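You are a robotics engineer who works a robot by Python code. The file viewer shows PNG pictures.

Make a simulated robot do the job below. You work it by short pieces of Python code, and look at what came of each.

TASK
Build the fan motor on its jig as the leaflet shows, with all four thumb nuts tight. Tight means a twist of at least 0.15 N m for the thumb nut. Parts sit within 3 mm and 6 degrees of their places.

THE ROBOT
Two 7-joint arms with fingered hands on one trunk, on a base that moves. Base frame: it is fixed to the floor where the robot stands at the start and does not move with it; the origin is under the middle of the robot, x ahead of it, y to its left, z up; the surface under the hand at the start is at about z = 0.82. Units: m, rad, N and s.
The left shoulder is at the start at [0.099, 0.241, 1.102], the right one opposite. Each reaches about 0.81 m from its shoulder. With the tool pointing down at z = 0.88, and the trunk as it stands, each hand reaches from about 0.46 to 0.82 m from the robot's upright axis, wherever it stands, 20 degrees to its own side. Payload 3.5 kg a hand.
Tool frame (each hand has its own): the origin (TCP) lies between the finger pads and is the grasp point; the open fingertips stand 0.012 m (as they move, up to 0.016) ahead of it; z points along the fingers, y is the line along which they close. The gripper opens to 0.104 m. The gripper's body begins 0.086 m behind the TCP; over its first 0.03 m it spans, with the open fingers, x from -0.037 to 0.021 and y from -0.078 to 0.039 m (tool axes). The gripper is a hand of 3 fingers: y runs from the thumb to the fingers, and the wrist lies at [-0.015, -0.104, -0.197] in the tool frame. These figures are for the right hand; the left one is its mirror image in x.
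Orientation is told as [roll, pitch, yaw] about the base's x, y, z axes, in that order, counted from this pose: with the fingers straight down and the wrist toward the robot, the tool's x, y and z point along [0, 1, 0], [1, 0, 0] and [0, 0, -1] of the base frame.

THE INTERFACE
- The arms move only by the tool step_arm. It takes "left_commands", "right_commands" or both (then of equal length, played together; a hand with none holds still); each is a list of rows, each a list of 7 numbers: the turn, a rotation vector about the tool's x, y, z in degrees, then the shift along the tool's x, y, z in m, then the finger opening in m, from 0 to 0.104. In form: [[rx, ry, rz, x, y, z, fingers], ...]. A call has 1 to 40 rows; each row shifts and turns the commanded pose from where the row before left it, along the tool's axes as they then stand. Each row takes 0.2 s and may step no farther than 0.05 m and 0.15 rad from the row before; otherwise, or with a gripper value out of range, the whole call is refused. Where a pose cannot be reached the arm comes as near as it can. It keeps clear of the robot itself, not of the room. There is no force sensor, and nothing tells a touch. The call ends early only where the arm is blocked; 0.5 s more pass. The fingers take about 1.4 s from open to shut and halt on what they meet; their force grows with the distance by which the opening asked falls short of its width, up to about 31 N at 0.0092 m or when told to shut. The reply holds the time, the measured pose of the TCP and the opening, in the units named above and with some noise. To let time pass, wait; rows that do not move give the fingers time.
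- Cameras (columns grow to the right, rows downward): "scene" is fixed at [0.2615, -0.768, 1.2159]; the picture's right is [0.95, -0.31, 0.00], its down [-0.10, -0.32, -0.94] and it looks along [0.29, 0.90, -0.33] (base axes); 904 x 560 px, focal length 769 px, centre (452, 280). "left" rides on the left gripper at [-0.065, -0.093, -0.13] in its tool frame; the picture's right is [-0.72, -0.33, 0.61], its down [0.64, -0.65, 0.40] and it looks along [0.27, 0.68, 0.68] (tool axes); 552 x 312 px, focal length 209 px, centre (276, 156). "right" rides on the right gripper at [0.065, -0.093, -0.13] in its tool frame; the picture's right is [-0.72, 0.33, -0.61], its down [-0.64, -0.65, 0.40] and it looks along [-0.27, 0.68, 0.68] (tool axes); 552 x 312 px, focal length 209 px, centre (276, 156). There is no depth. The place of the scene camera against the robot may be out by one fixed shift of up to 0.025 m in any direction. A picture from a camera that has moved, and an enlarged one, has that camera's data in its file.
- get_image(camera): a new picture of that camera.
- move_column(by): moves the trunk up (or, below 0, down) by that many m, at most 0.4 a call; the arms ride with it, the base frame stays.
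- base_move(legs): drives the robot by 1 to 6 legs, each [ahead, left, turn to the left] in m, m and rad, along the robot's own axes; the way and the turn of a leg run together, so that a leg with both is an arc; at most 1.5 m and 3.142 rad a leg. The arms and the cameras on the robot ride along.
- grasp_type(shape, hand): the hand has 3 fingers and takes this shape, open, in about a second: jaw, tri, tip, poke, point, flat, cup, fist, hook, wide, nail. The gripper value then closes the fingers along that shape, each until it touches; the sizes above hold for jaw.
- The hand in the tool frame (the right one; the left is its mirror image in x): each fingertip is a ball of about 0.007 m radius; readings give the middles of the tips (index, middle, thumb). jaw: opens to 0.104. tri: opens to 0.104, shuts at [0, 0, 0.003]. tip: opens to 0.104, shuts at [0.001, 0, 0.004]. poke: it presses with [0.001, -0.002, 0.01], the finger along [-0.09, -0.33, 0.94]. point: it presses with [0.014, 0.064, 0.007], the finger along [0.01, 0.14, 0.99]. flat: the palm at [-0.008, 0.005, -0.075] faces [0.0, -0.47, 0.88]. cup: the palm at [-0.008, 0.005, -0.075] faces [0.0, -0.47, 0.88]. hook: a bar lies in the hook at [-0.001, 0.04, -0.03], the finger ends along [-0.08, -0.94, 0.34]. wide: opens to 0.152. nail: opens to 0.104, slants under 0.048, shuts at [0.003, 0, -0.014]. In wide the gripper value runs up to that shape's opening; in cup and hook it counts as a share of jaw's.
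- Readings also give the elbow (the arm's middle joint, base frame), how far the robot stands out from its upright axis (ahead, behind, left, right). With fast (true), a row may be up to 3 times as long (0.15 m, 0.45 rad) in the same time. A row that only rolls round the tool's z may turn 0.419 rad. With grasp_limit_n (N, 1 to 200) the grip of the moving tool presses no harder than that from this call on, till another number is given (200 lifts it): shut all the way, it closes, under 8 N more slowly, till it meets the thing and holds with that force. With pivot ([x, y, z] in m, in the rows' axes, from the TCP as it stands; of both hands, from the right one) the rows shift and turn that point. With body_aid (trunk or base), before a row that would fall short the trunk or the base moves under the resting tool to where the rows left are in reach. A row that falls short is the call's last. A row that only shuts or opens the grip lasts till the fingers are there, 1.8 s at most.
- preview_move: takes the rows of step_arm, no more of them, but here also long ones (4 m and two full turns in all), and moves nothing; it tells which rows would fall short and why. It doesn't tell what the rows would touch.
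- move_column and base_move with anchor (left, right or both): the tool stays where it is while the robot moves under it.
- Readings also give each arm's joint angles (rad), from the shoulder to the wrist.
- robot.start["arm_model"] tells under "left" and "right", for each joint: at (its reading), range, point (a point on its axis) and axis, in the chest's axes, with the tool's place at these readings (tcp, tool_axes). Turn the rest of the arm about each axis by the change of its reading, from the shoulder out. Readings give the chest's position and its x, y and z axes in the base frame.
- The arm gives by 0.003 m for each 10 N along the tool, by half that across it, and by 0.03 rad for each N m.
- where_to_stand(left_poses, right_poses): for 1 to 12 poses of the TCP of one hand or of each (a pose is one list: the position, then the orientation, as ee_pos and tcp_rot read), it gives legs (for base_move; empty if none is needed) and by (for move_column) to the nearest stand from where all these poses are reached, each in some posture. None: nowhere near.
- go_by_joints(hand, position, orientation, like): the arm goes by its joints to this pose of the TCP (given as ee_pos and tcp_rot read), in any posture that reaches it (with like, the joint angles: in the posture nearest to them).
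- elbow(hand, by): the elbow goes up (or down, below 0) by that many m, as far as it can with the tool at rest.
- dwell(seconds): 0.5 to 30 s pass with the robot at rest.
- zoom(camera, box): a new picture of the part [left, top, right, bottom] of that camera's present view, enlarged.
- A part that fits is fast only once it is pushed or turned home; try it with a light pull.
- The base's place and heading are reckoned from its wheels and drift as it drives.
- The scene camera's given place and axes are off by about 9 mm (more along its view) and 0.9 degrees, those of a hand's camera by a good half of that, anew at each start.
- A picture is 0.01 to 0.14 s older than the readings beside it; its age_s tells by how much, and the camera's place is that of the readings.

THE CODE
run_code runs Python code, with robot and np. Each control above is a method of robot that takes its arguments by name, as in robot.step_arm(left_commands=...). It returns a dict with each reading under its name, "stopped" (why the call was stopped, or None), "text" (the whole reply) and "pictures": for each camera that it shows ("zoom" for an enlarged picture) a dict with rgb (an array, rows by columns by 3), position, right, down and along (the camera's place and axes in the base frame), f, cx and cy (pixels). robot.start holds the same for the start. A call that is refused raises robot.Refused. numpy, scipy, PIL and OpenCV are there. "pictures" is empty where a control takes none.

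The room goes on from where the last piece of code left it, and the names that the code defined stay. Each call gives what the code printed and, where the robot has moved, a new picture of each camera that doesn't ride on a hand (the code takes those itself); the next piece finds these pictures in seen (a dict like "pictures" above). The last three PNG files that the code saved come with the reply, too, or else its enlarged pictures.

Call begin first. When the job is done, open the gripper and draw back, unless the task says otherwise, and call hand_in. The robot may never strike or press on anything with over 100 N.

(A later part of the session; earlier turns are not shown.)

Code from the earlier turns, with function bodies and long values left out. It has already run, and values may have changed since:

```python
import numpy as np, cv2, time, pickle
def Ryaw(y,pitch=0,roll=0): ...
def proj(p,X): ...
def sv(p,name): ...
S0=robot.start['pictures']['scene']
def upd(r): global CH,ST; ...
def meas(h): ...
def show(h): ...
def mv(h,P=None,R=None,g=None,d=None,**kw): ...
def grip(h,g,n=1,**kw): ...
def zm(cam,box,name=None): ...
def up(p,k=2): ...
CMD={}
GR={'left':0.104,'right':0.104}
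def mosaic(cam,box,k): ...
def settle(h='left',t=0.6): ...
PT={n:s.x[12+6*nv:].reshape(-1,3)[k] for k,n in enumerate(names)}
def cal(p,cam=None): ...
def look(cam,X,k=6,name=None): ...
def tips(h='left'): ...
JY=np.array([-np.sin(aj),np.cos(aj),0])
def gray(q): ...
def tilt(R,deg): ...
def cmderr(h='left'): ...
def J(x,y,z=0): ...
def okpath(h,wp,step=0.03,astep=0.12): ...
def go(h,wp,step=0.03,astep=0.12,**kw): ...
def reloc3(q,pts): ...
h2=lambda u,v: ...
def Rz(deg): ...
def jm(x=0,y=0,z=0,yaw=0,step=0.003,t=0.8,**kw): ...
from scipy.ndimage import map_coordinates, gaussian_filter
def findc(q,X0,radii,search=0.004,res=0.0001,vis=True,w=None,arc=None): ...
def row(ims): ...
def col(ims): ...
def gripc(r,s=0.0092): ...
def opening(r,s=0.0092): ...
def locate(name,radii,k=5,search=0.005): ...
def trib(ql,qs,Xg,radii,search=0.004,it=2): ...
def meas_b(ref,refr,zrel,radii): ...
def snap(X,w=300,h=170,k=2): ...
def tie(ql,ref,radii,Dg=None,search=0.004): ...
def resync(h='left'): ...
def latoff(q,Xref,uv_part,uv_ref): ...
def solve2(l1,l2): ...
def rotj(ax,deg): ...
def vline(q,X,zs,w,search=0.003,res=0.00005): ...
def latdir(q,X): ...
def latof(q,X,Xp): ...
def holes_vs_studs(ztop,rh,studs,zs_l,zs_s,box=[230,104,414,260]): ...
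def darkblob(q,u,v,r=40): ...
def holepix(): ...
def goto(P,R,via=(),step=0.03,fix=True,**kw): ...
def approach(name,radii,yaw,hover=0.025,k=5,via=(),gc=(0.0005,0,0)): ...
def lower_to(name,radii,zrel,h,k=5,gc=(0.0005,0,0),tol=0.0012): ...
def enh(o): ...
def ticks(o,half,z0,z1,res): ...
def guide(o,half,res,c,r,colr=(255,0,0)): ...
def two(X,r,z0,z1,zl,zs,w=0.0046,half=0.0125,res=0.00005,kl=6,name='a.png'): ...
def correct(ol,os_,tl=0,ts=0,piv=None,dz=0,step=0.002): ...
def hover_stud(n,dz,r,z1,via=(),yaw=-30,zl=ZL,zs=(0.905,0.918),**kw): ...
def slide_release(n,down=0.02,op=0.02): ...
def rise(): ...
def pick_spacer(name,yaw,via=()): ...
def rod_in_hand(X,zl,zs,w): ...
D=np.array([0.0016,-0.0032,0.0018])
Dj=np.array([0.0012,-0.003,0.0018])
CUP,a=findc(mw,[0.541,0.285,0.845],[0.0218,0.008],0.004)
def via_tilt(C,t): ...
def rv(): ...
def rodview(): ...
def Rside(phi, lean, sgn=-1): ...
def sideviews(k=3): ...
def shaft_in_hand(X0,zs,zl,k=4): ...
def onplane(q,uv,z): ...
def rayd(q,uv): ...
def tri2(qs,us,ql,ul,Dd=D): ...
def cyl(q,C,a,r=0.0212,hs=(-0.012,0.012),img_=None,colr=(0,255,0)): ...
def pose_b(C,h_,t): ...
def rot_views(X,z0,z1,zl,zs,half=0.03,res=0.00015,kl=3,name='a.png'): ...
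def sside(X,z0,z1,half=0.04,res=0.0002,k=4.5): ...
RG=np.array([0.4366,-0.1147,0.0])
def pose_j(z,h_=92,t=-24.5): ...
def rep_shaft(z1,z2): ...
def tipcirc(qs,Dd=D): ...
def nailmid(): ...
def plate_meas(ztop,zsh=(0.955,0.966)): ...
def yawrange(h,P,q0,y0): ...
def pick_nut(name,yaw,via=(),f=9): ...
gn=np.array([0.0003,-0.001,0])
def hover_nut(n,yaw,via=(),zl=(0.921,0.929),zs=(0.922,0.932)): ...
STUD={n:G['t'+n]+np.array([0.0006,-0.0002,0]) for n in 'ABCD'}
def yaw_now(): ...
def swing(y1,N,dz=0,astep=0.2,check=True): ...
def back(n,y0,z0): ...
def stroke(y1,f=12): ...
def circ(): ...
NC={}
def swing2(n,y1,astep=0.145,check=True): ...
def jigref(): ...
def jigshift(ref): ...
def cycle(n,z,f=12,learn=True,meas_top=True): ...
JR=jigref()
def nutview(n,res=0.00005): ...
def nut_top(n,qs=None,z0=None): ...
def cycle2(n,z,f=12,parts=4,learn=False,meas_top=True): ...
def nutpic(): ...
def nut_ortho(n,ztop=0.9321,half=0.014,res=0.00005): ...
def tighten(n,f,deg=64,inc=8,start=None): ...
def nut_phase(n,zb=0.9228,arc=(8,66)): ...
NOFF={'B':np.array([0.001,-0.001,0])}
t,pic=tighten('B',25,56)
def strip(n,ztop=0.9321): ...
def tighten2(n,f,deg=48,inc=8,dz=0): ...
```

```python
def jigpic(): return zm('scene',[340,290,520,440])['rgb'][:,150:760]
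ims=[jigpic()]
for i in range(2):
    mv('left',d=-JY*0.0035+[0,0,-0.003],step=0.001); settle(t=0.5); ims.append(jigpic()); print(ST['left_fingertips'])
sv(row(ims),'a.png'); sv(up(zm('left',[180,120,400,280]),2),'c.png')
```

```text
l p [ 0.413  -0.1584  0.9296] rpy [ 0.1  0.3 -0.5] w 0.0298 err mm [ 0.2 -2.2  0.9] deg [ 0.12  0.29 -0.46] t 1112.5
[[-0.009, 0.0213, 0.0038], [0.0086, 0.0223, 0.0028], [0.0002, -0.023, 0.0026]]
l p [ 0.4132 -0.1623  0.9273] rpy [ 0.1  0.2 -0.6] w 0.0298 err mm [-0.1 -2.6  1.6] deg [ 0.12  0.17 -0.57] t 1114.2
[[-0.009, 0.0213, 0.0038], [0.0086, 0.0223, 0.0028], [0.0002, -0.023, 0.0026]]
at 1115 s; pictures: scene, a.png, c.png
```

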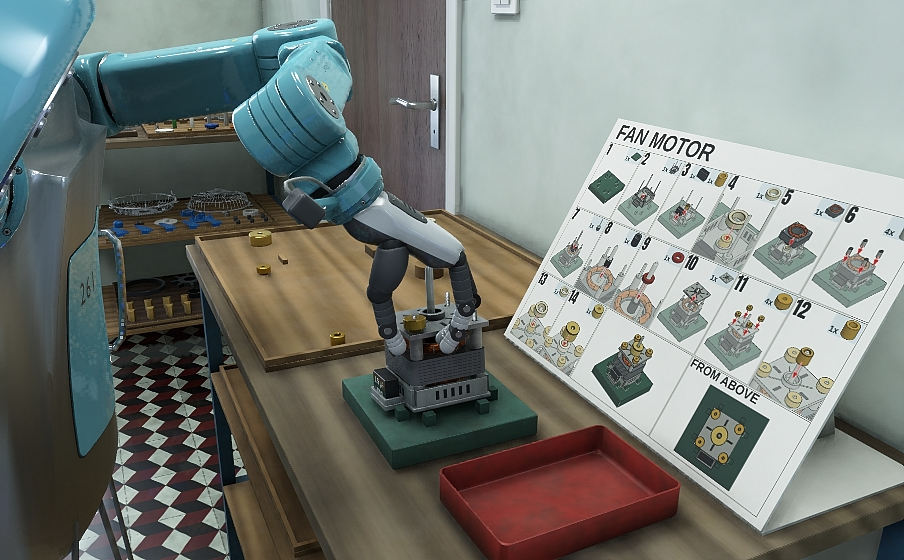

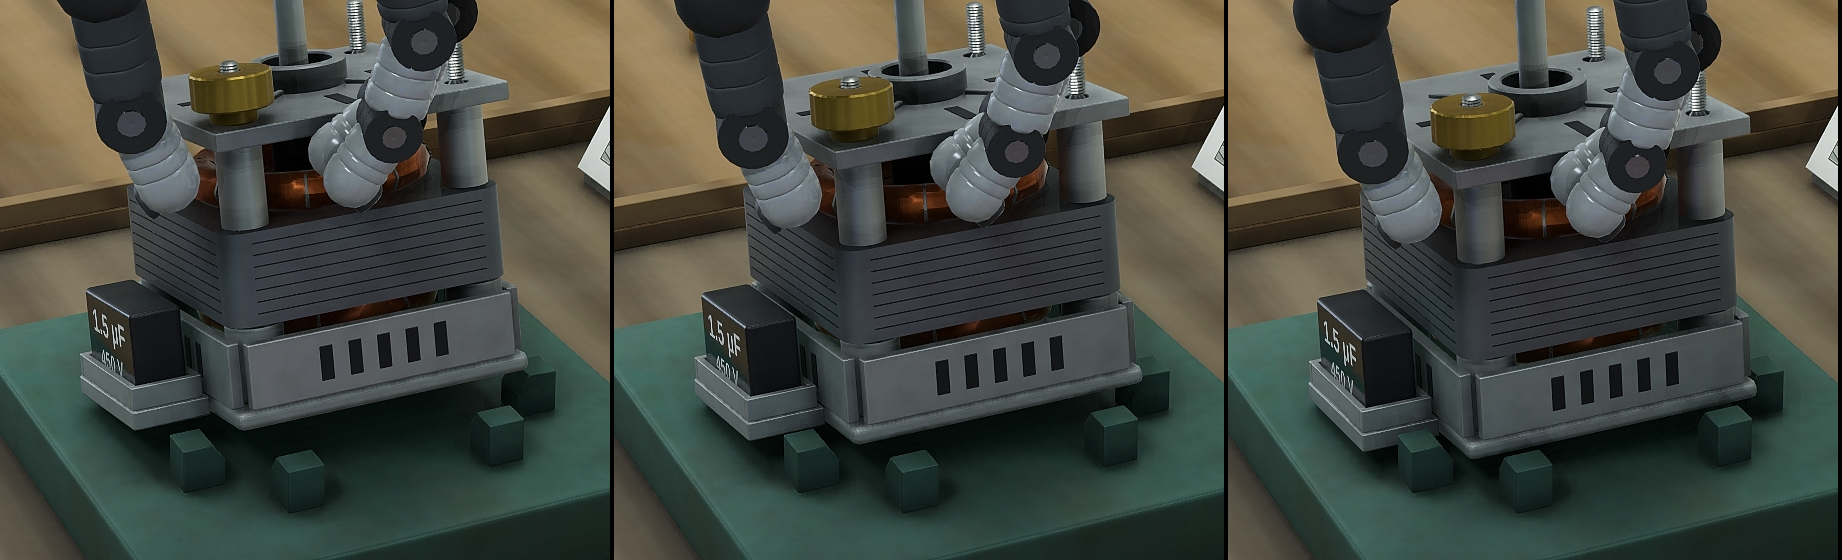

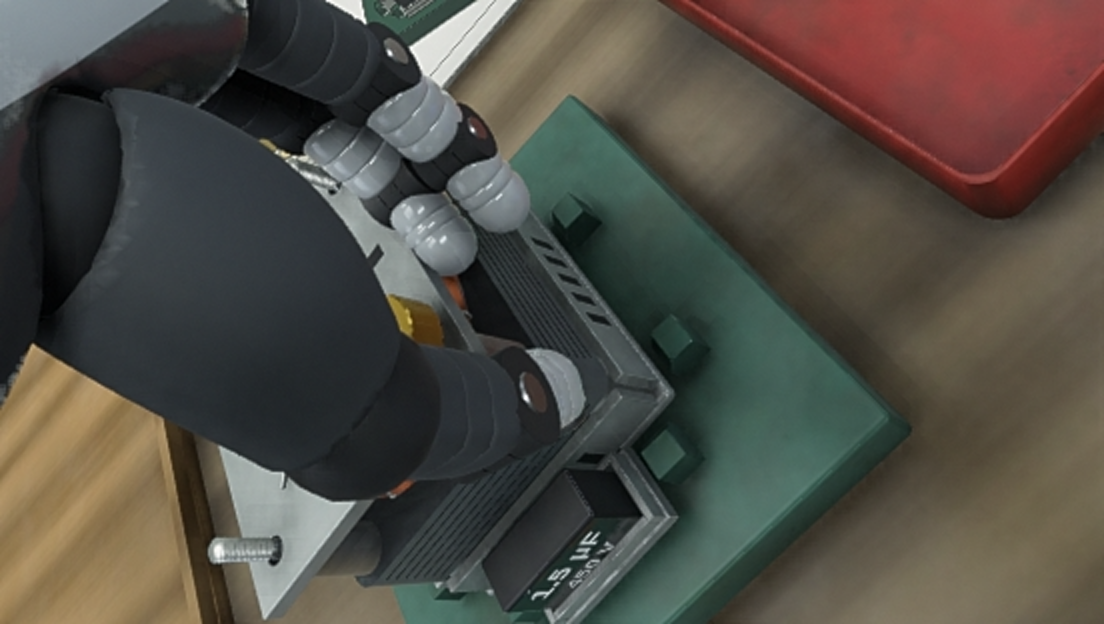

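```python
ims=[]
for i in range(3):
    mv('left',d=-JY*0.003+[0,0,-0.0025],step=0.001); settle(t=0.5); ims.append(jigpic()); print(ST['left_fingertips'])
sv(row(ims),'a.png'); sv(up(zm('left',[180,120,400,280]),2),'c.png')
```

```text
l p [ 0.4133 -0.1696  0.9274] rpy [-0.2 -0.1 -0.9] w 0.0304 err mm [-0.4 -6.9  4.2] deg [-0.17 -0.11 -0.92] t 1120.3
[[-0.009, 0.0213, 0.0038], [0.0088, 0.0233, 0.0041], [0.0002, -0.023, 0.0026]]
l p [ 0.4133 -0.1691  0.923 ] rpy [ 0.1 -0.3 -0.8] w 0.0301 err mm [-0.8 -3.4  2.3] deg [ 0.06 -0.29 -0.8 ] t 1122.1
[[-0.009, 0.0213, 0.0038], [0.0084, 0.0224, 0.0043], [0.0002, -0.023, 0.0026]]
l p [ 0.4144 -0.1718  0.9215] rpy [ 0.2  0.  -0.7] w 0.03 err mm [-0.1 -3.2  3.3] deg [ 0.17 -0.   -0.74] t 1123.7
[[-0.009, 0.0213, 0.0038], [0.0084, 0.0224, 0.0043], [0.0002, -0.023, 0.0026]]
at 1125 s; pictures: scene, a.png, c.png
```

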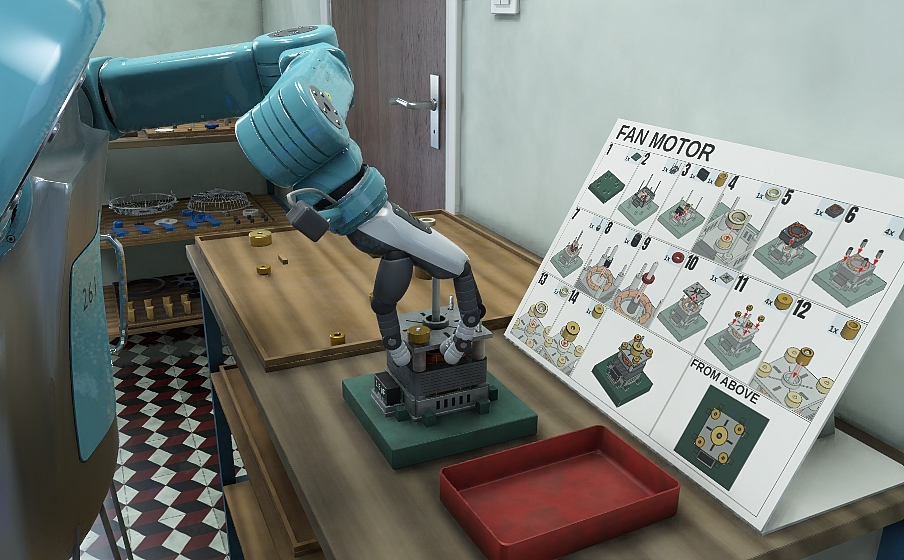

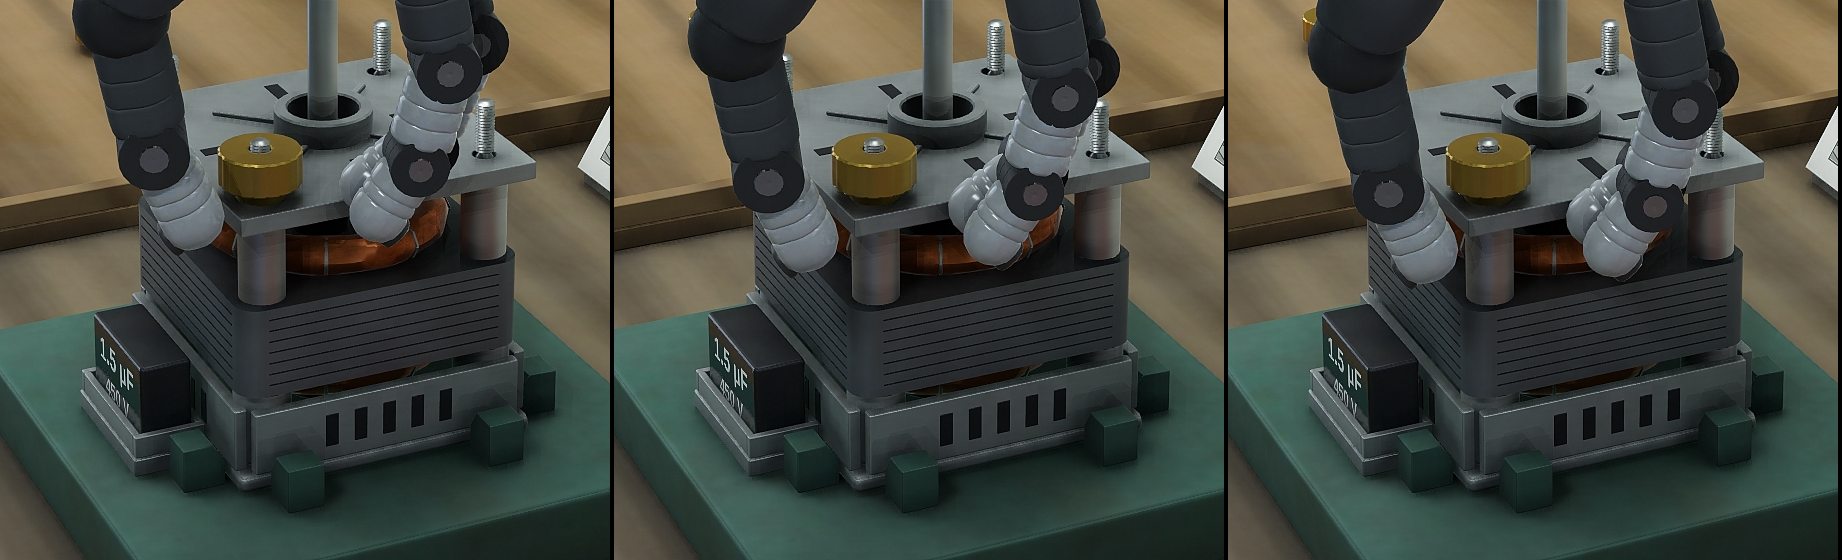

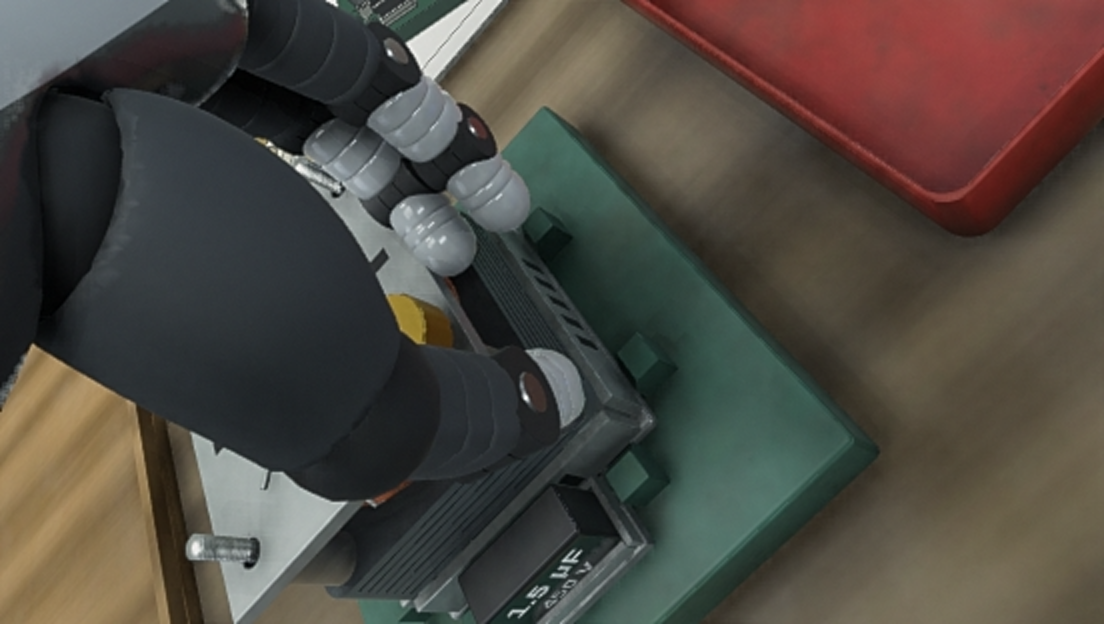

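```python
mv('left',d=-JY*0.008,step=0.002,quiet=True); mv('left',d=[0,0,0.09],step=0.01); go('left',[([0.44,-0.13,1.03],-30)],quiet=True); settle()
g=jigref(); print(jigshift(JR))
for nm,(u,v) in dict(cap=(275,110),slots=(715,165),corner=(485,270),stator=(600,60)).items():
    t=JR[v-35:v+35,u-45:u+45]; s=g[v-50:v+50,u-60:u+60]; r=cv2.matchTemplate(s,t,cv2.TM_CCOEFF_NORMED); j,i=np.unravel_index(r.argmax(),r.shape); print(nm,i-15,j-15,round(float(r.max()),2))
sv(look('scene',RG+[0,0,0.91],4),'a.png'); sv(up(look('left',RG+Dj+[0,0,0.9],2.5),2),'b.png'); sv(sside(RG,0.88,0.98,0.055,0.00015,5),'c.png')
print(nut_top('B',z0=0.932)[:2])
```

```text
l p [ 0.4167 -0.178   1.0091] rpy [ 0.1  0.1 -0.3] w 0.03 err mm [ 1.1 -1.4  0.9] deg [ 0.11  0.11 -0.29] t 1131.9
[(0, 0), (0, 0)]
cap -3 -4 0.83
slots -3 -2 0.99
corner -3 -4 0.97
stator 1 1 0.98
(np.float64(0.9325158124637009), np.float64(0.00020860896987015334))
at 1134 s; pictures: scene, a.png, b.png, c.png
```

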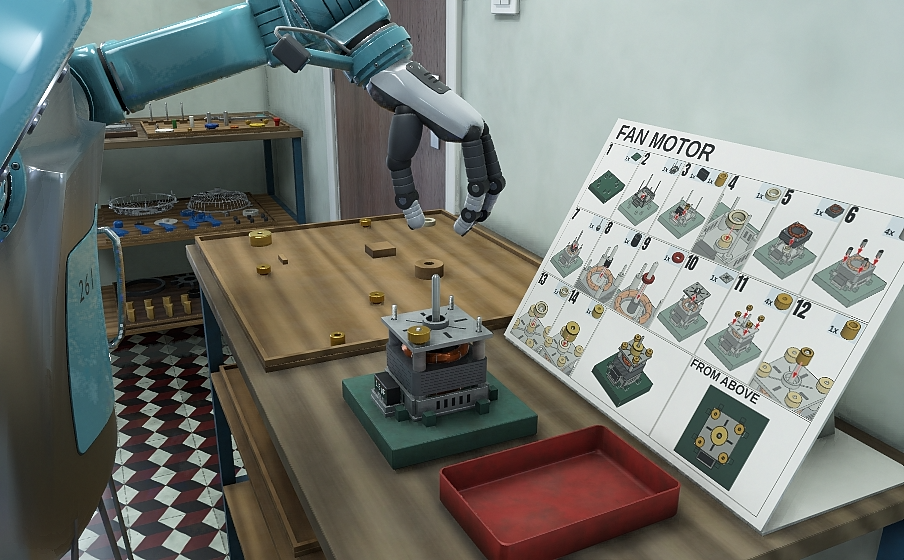

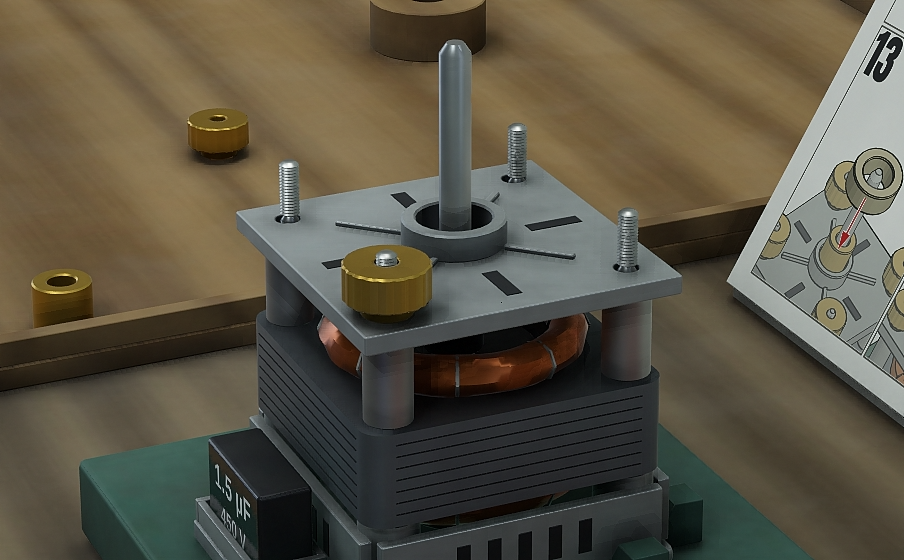

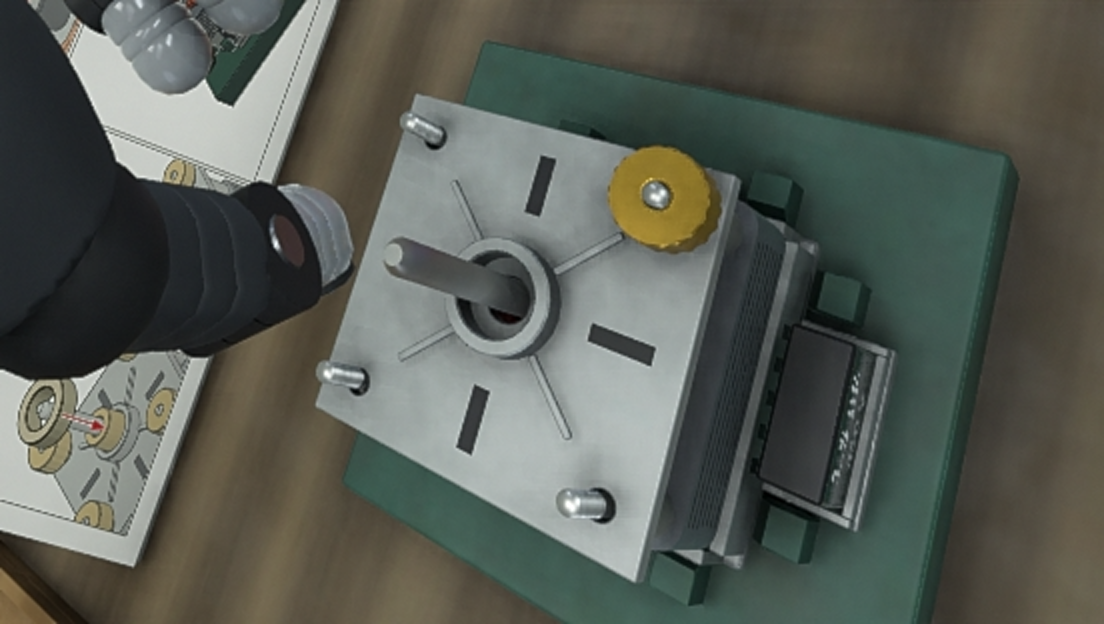

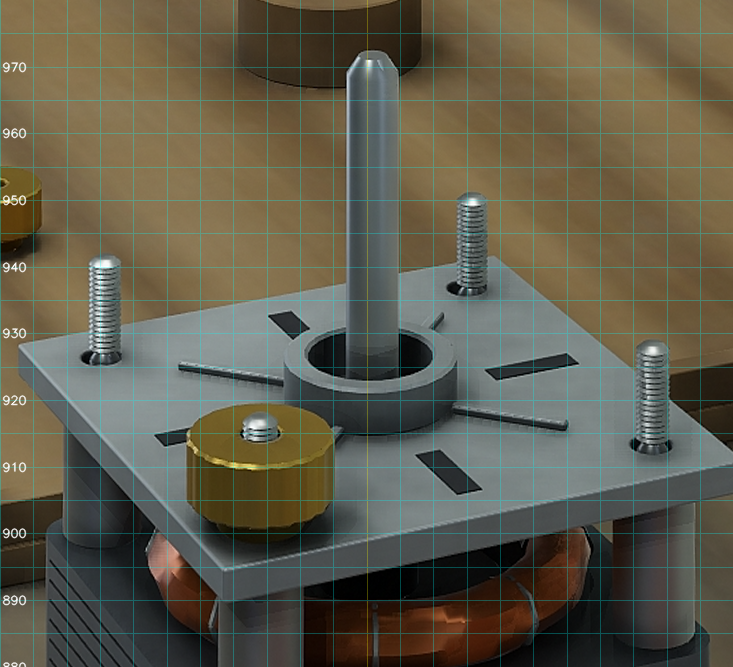

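```python
grip('left',0.062)
Rc=Ryaw(-15.4)   # tool y across the scene camera's view
goto(CUP+D+[-0.0006,0,0.03],Rc,via=[([0.48,0.05,1.02],-20),([0.53,0.26,0.93],-15.4)],fix=False)
goto(CUP+D+[-0.0006,0,-0.0005],Rc,step=0.008)
grip('left',0.0,grasp_limit_n=5); settle(t=1.0)
def spic(): return gray(zm('scene',[355,190,505,283])).astype(np.float32)
s0=spic(); sv(np.repeat(s0.astype(np.uint8)[...,None],3,2),'a.png'); print(ST['left_fingertips'])
sv(up(zm('left',[150,100,426,256]),2),'b.png')
```

```text
l p [0.548  0.2797 0.879 ] rpy [  0.    0.  -15.6] w 0.0603 err mm [ 5.8 -1.6  2.2] deg [-0.   -0.   -0.18] t 1139.3
l p [0.5412 0.2829 0.8474] rpy [  0.    0.  -15.6] w 0.0603 err mm [-1.   1.6  1.1] deg [-0.   -0.   -0.18] t 1141.2
[[-0.0085, 0.0277, 0.0047], [0.0084, 0.0259, 0.0043], [-0.0001, -0.0252, 0.0027]]
at 1144 s; pictures: scene, a.png, b.png
```

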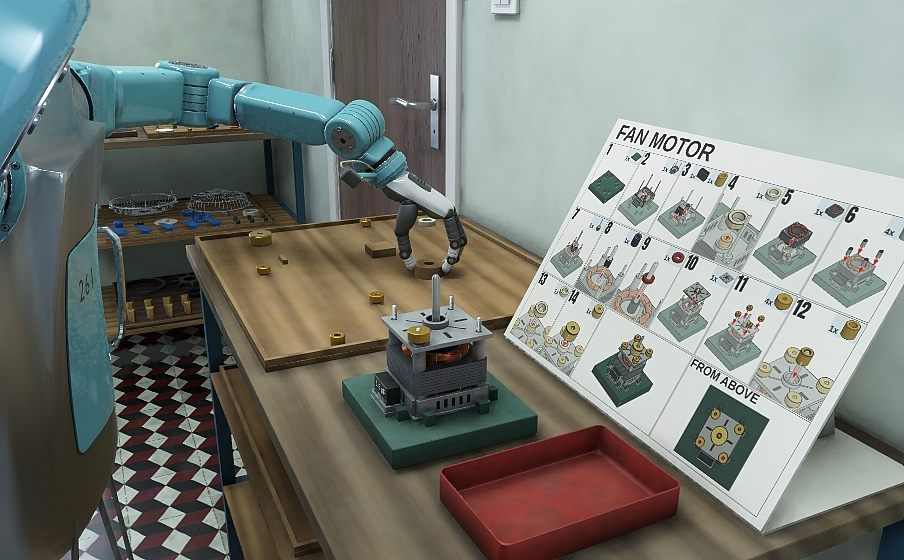

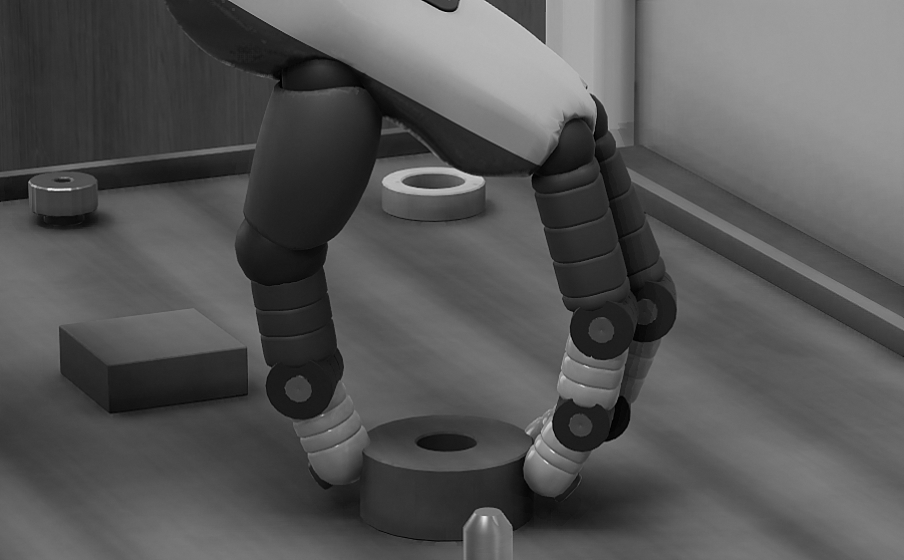

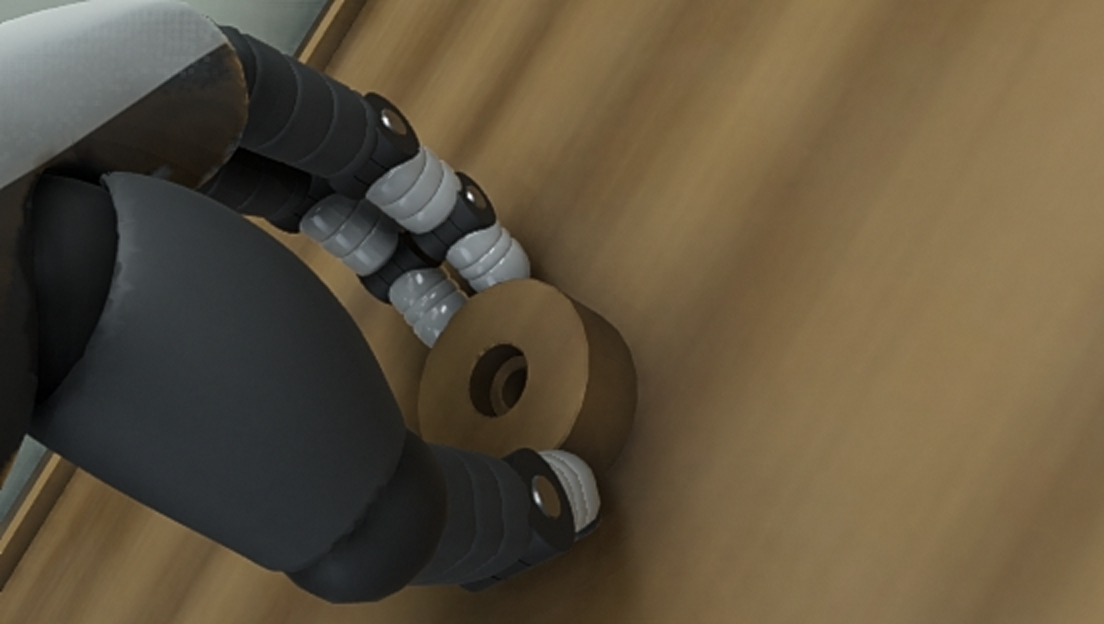

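```python
def trk(g0,g,u,v,w=30,s=40):
    t=g0[v-w:v+w,u-w:u+w]; S=g[max(v-w-s,0):v+w+s,u-w-s:u+w+s]; r=cv2.matchTemplate(S,t,cv2.TM_CCOEFF_NORMED); j,i=np.unravel_index(r.argmax(),r.shape)
    def sub(a,b,c): return 0.5*(a-c)/(a-2*b+c)
    try: di=sub(r[j,i-1],r[j,i],r[j,i+1]); dj=sub(r[j-1,i],r[j,i],r[j+1,i])
    except IndexError: di=dj=0
    return np.array([i+di-s,j+dj-(v-w-max(v-w-s,0))])
sc_=np.linalg.norm(CUP-cal(S0,'scene')['position'])/(769*904/150)*1000; print(sc_)
for k in range(1,7):
    mv('left',d=[0,0,-0.0015],step=0.0015,quiet=True); settle(t=0.5); g=spic()
    print('cmd %.1f'%(1.5*k),'palm',np.round(trk(s0,g,560,130)*sc_/[1,0.95],2),'thumb',np.round(trk(s0,g,295,390,25)*sc_/[1,0.95],2),'index',np.round(trk(s0,g,580,425,22)*sc_/[1,0.95],2),'cup',np.round(trk(s0,g,445,445,22,10)*sc_,2),'read',round(meas('left')[0][2],4))
grip('left',0.062); settle(t=0.8); g=spic(); print('released palm',np.round(trk(s0,g,560,130)*sc_/[1,0.95],2),round(meas('left')[0][2],4))
```

```text
0.25123963276617867
cmd 1.5 palm [-0.24  0.21] thumb [-0.05  0.3 ] index [-0.07  0.19] cup [-0.01  0.  ] read 0.8473
cmd 3.0 palm [-0.36  0.72] thumb [-0.07  0.92] index [-0.04  0.71] cup [-0.02  0.01] read 0.847
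cmd 4.5 palm [-0.33  2.44] thumb [-0.01  2.54] index [-0.18  2.35] cup [-0.03  0.  ] read 0.8445
cmd 6.0 palm [0.16 3.98] thumb [0.21 3.92] index [0.01 3.88] cup [-0.03  0.  ] read 0.8428
cmd 7.5 palm [-0.15  5.26] thumb [0.07 5.09] index [-0.19  5.  ] cup [-0.05  0.01] read 0.8418
cmd 9.0 palm [-0.21  7.24] thumb [0.1  7.11] index [-0.29  6.97] cup [-0.05  0.  ] read 0.8398
released palm [-0.56  7.87] 0.8391
at 1152 s; pictures: scene, 2359_zoom.png, 2362_zoom.png, 2365_zoom.png
```

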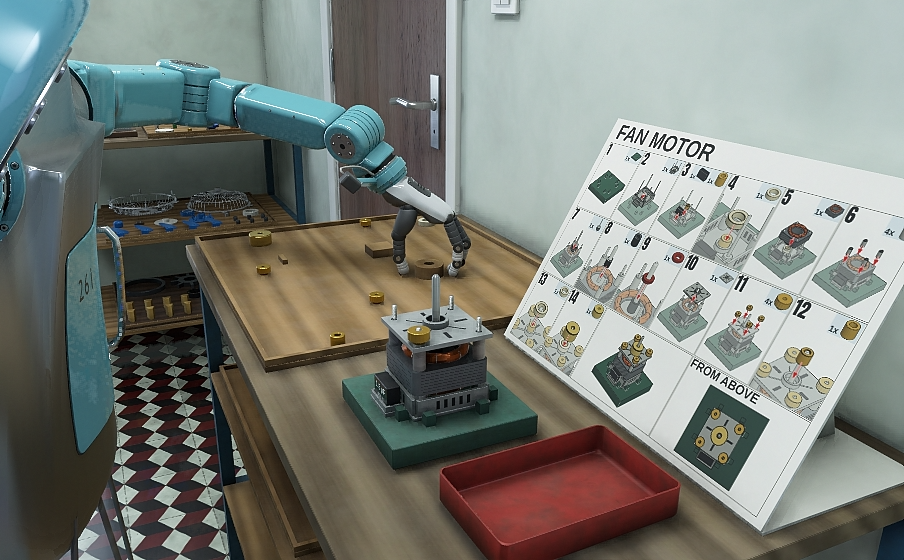

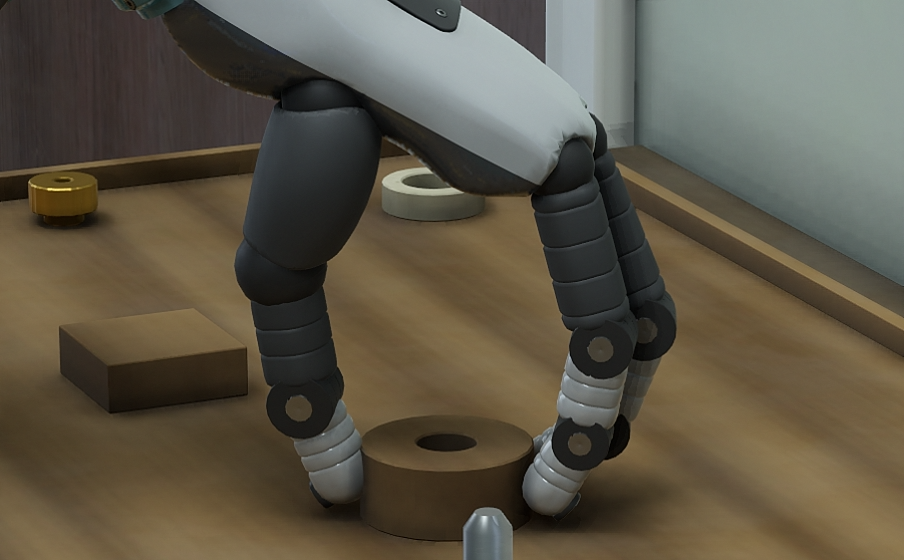

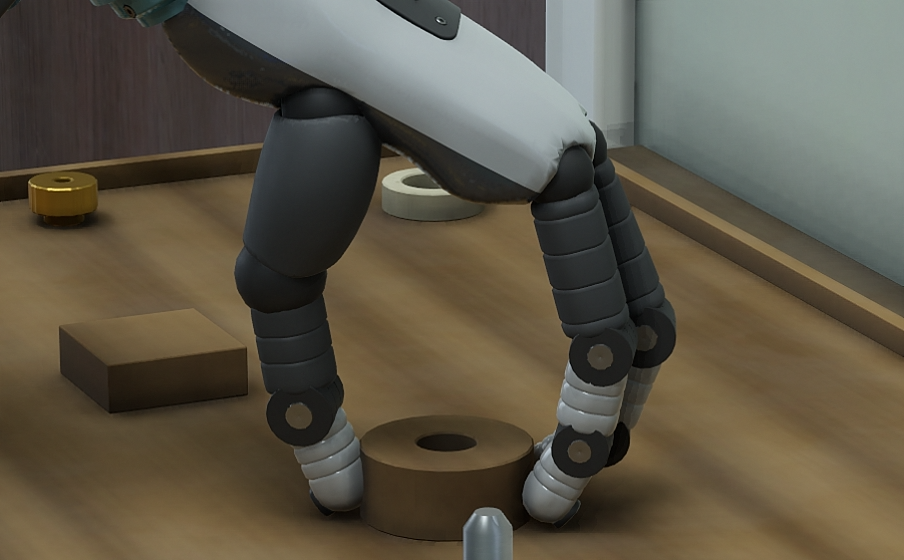

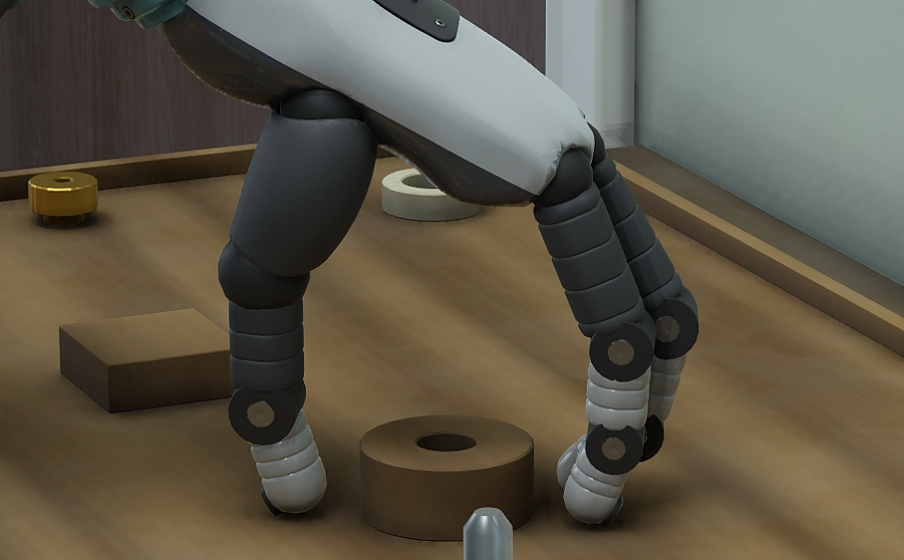

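```python
mv('left',d=[0,0,0.005],step=0.002,quiet=True); settle()
grip('left',0.0,grasp_limit_n=14); settle(t=1.0)
gc_=np.array([0,0.0,0]); Nc=CMD['left'][0].copy(); y0=yaw_now(); ims=[]
def fpic(): return zm('left',[221,150,359,228])['rgb']
def ryaw(): R=meas('left')[1]; return np.degrees(np.arctan2(R[1,1],R[0,1]))
print(np.round(np.array(ST['left_fingertips']).ravel()*1000,1),round(ryaw()-y0,2)); ims.append(fpic())
for k in range(1,8):
    mv('left',Nc,Ryaw(y0-4*k),quiet=True); settle(t=0.5)
    print(4*k,'lag %.2f'%(ryaw()-(y0-4*k)),np.round(np.array(ST['left_fingertips']).ravel()*1000,1),np.round((meas('left')[0]-Nc)*1000,1))
    if k in (2,7): ims.append(fpic())
f0=zm('left',[300,0,484,104]); grip('left',0.062); settle(t=0.8); f1=zm('left',[300,0,484,104])
print('released lag %.2f'%(ryaw()-(y0-28)),np.round(np.array(ST['left_fingertips']).ravel()*1000,1),np.round((meas('left')[0]-Nc)*1000,1))
sv(row(ims),'a.png'); sv(row([f0['rgb'],f1['rgb']]),'b.png')
print(cv2.phaseCorrelate(gray(f0).astype(np.float32),gray(f1).astype(np.float32)))
```

```text
[ -9.8  25.7   3.6   8.3  25.    4.7  -0.3 -25.    2.4] -0.18
4 lag -0.37 [ -9.1  24.7   3.9   8.7  24.7   3.7  -0.9 -24.7   3.2] [-0.3  0.5  0.1]
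8 lag -0.38 [ -8.7  23.5   4.    8.7  24.7   3.7  -2.  -24.7   2.6] [-1.2 -1.  -0.1]
12 lag -0.22 [ -8.5  24.8   4.1   8.7  24.7   3.7  -1.7 -24.2   2.7] [-1.5 -1.3  0.1]
16 lag 0.23 [ -9.1  23.    3.7   8.7  24.7   3.7  -1.7 -24.2   2.7] [-1.4  0.   0.4]
20 lag 0.22 [ -8.2  23.    3.2   8.7  24.7   3.7  -2.2 -24.2   3.1] [-1.5  0.5  0.6]
24 lag 0.32 [ -8.2  23.    3.2   8.7  24.7   3.7  -2.2 -24.2   3.1] [-2.4 -0.4 -0.3]
28 lag 0.54 [ -8.2  23.    3.2   8.7  24.7   3.7  -4.1 -24.    2.8] [-2.5 -0.5 -0.2]
released lag -0.14 [ -9.9  38.4   3.8   7.7  38.6   4.1  -0.5 -38.7   3. ] [-0.5  0.3 -0. ]
((-5.999045284233546, 0.43636839367769653), 0.3324834427071942)
at 1167 s; pictures: scene, a.png, b.png
```

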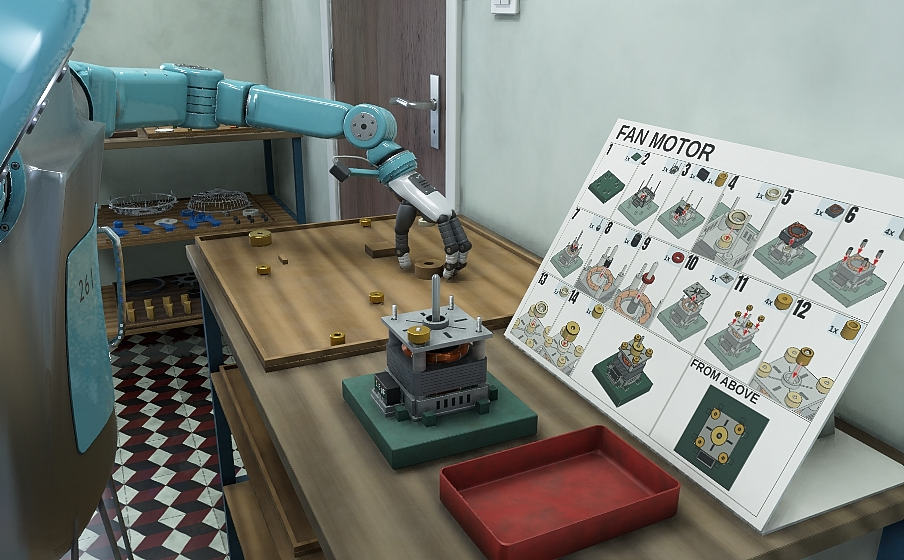

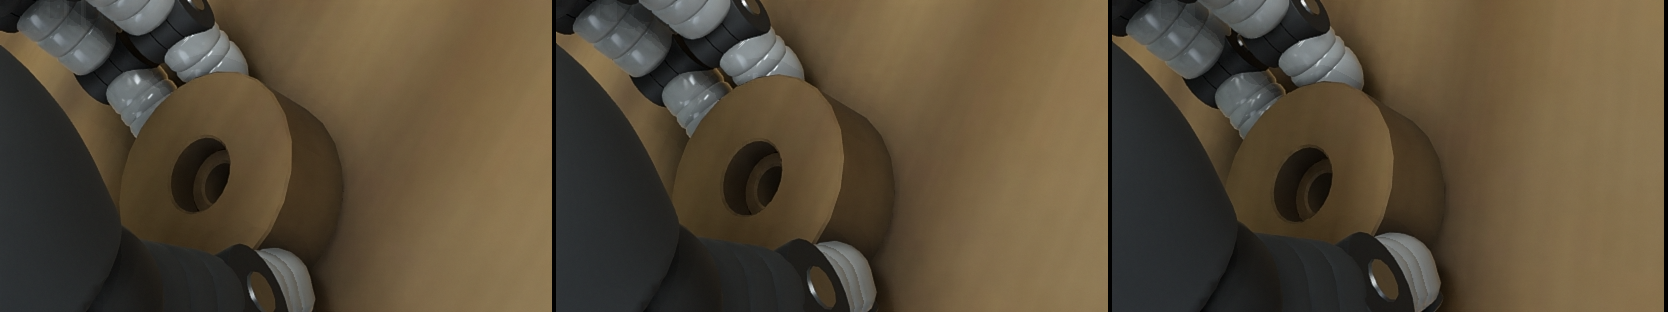

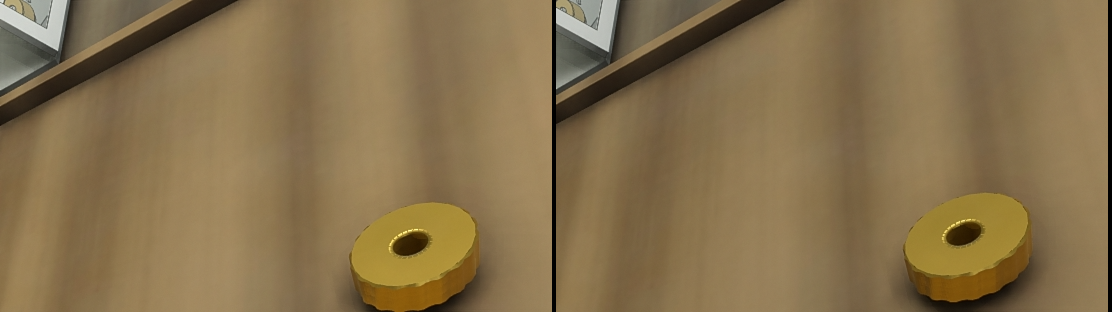

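```python
mv('left',d=[0,0,0.04],step=0.01,quiet=True)
pick_nut('nA',-30,via=[([0.48,0.22,0.91],-30)])
```

```text
l p [0.4461 0.1926 0.9043] rpy [  0.3   0.  -30.4] w 0.035 err mm [2.7 3.1 0.6] deg [ 0.3  -0.17 -0.42] t 1171.4
l p [0.4445 0.1914 0.8648] rpy [  0.3   0.  -30.4] w 0.035 err mm [-1.6 -0.5 -1.8] deg [ 0.3  -0.17 -0.42] t 1174.1
part-grip mm [ -1.2  -2.4 -23.1] D [ 1.5 -3.7  1.8]
at grip: part-grip mm [-1.6  0.4  0.9] D [ 0.2 -4.7  1.8]
l p [0.442  0.1883 0.8415] rpy [  0.3   0.1 -30.4] w 0.011 err mm [-1.5 -1.5 -2.3] deg [ 0.33 -0.12 -0.37] t 1179.7
[[-0.0089, 0.0093, 0.0041], [0.009, 0.0151, 0.0036], [-0.0005, -0.0147, 0.0034]]
[[-0.0089, 0.0093, 0.0041], [0.009, 0.0151, 0.0036], [-0.0005, -0.0147, 0.0034]]
at 1181 s; pictures: scene, b.png
```

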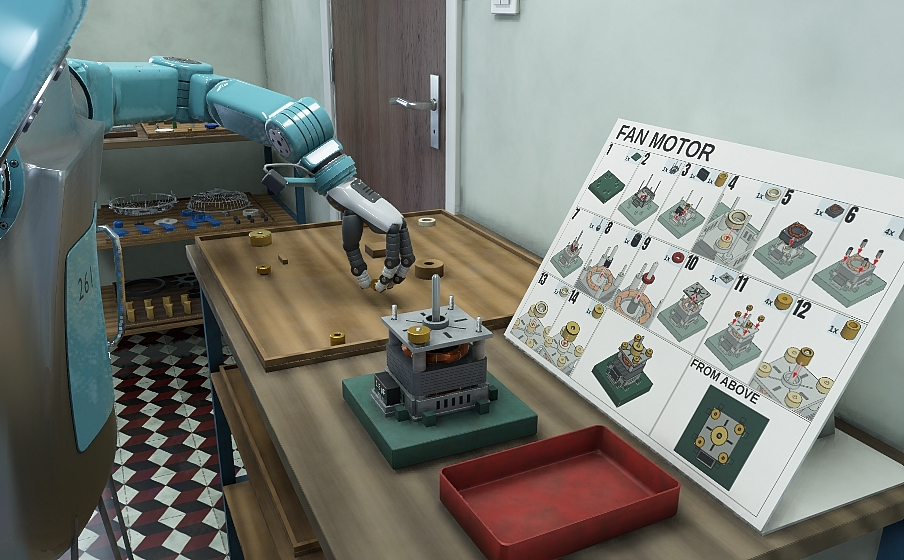

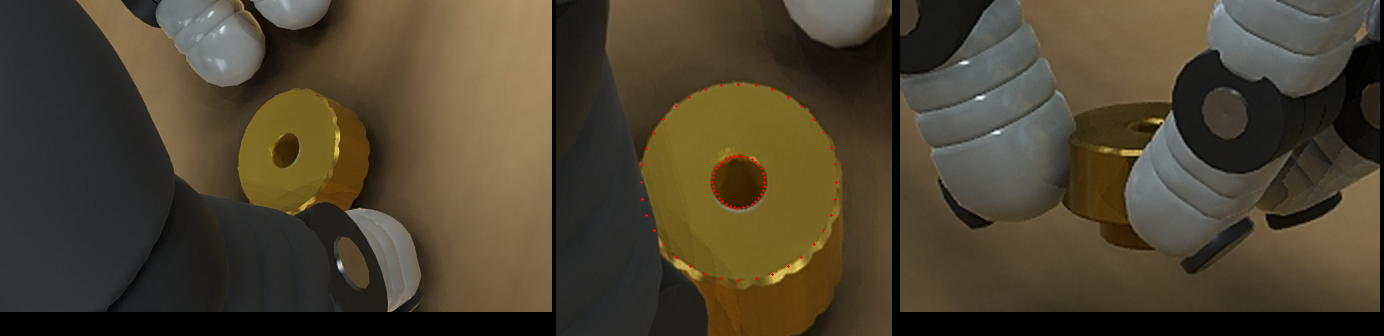

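```python
def recentre(name,f=9):
    c=circ()-gn; print('off',np.round(c*1000,1))
    mv('left',d=[0,0,-0.02],step=0.004,quiet=True); settle(t=0.5); grip('left',0.034); settle(t=0.5)
    ql,X,a=locate(name,[0.0098,0.0026],5); P,R=meas('left'); print('camera says',np.round(R.T@(X-P)*1000,1))
    mv('left',d=CMD['left'][1]@(c*[0.7,0.7,0]),step=0.002,quiet=True); settle(t=0.5)
    ql,X,a=locate(name,[0.0098,0.0026],5); P,R=meas('left'); print('camera says',np.round(R.T@(X-P)*1000,1))
    grip('left',0.0,grasp_limit_n=f); settle(); mv('left',d=[0,0,0.02],step=0.005,quiet=True); settle(t=0.5); print(ST['left_fingertips'],np.round((circ()-gn)*1000,1))
    sv(row([nutpic(),snap(PT[name]+[0,0,0.015],240,120)]),'b.png')
recentre('nA')
```

```text
off [3.6 1.3 0. ]
camera says [ 3.9 -0.1 -0.3]
camera says [ 1.9 -0.8 -1.5]
[[-0.0084, 0.0119, 0.0036], [0.0085, 0.0148, 0.0045], [0.0001, -0.0137, 0.004]] [1.8 2.2 0. ]
at 1190 s; pictures: scene, b.png
```

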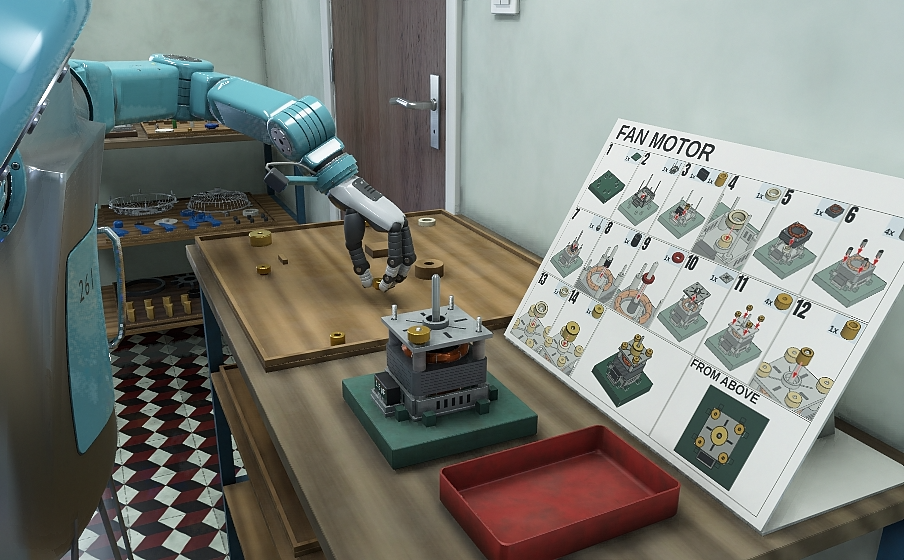

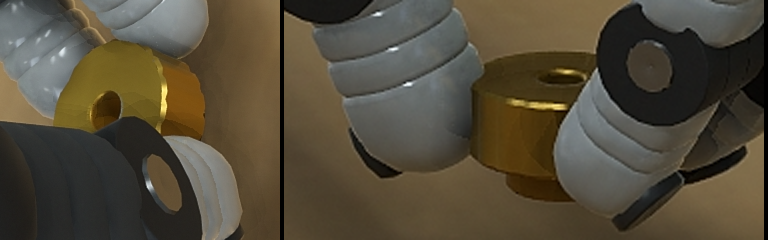

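```python
def hover_nut(n,yaw,via=(),zl=(0.921,0.929),zs=(0.922,0.932)):
    Rn=Ryaw(yaw); T=STUD[n]+Dj+[0.0007,-0.0005,0]-Rn@circ()
    goto(np.r_[T[:2],0.975],Rn,via=list(via)+[(np.r_[T[:2],1.005],yaw)],step=0.025,fix=False)
    goto(np.r_[T[:2],0.9535],Rn,step=0.008); print(ST['left_fingertips'])
    two(STUD[n],0.0105,0.925,0.96,zl,zs,w=0.0048)
hover_nut('D',-20,via=[([0.45,0.15,0.95],-25),([0.46,0.03,1.005],-20)])
```

```text
l p [ 0.4611 -0.0848  0.9733] rpy [  0.3   0.1 -20.5] w 0.0079 err mm [-2.9  0.6 -1.7] deg [ 0.34 -0.07 -0.45] t 1194.1
l p [ 0.4647 -0.0853  0.9546] rpy [  0.3   0.1 -20.5] w 0.0076 err mm [0.7 0.1 1.1] deg [ 0.34 -0.07 -0.45] t 1195.7
[[-0.0084, 0.0119, 0.0036], [0.0085, 0.0148, 0.0045], [-0.0001, -0.0143, 0.0047]]
l rod at -0.78; s rod at -0.12; axis at px 250.0 and 754.0000000000001  mm/px 0.05
at 1196 s; pictures: scene, a.png
```

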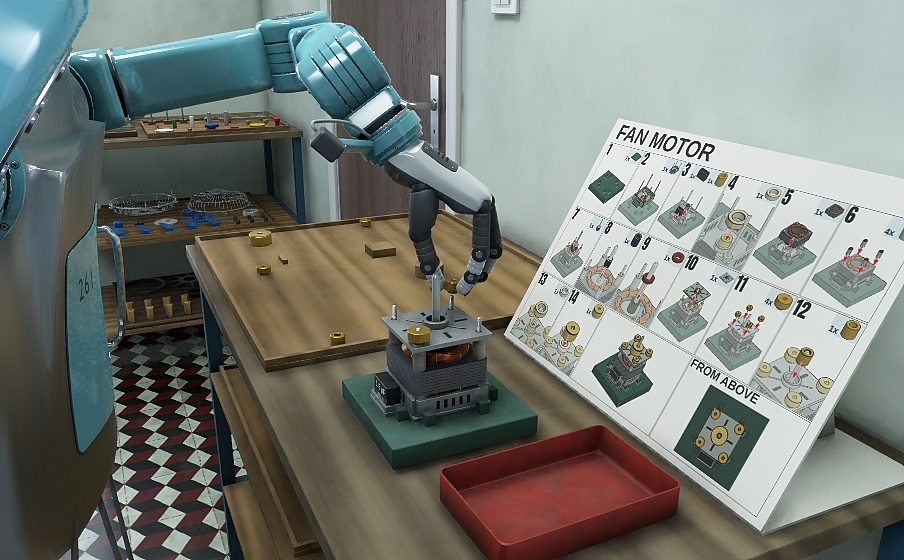

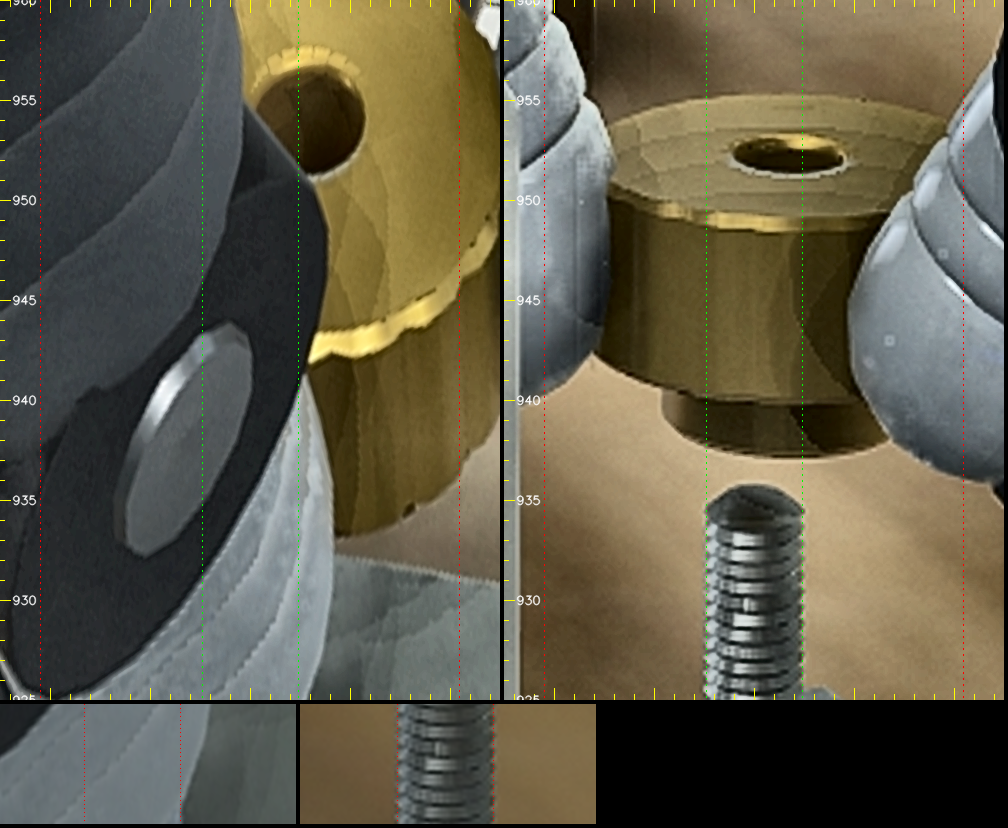

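```python
correct(2.0,1.6,0,0,dz=-1.0)
two(STUD['D'],0.0105,0.915,0.958,(0.921,0.929),(0.922,0.931),w=0.0048)
ql=look('left',STUD['D']+Dj,3); sv(up(ql,2),'b.png')
for n in 'A':
    print(n,vline(cal(mosaic('left',[250,190,434,294],6)),STUD[n]+Dj,(0.922,0.931),0.0048,0.004)[0]*1000)
```

```text
move mm [-1.13  1.75 -1.  ] tilt [ 0. -0.]
l p [ 0.4637 -0.0837  0.9523] rpy [  0.3   0.1 -20.5] w 0.0076 err mm [ 0.9 -0.  -0.2] deg [ 0.34 -0.07 -0.45] t 1196.3
l rod at -1.22; s rod at -0.12; axis at px 250.0 and 754.0000000000001  mm/px 0.05
A -0.625
at 1197 s; pictures: scene, a.png, b.png
```

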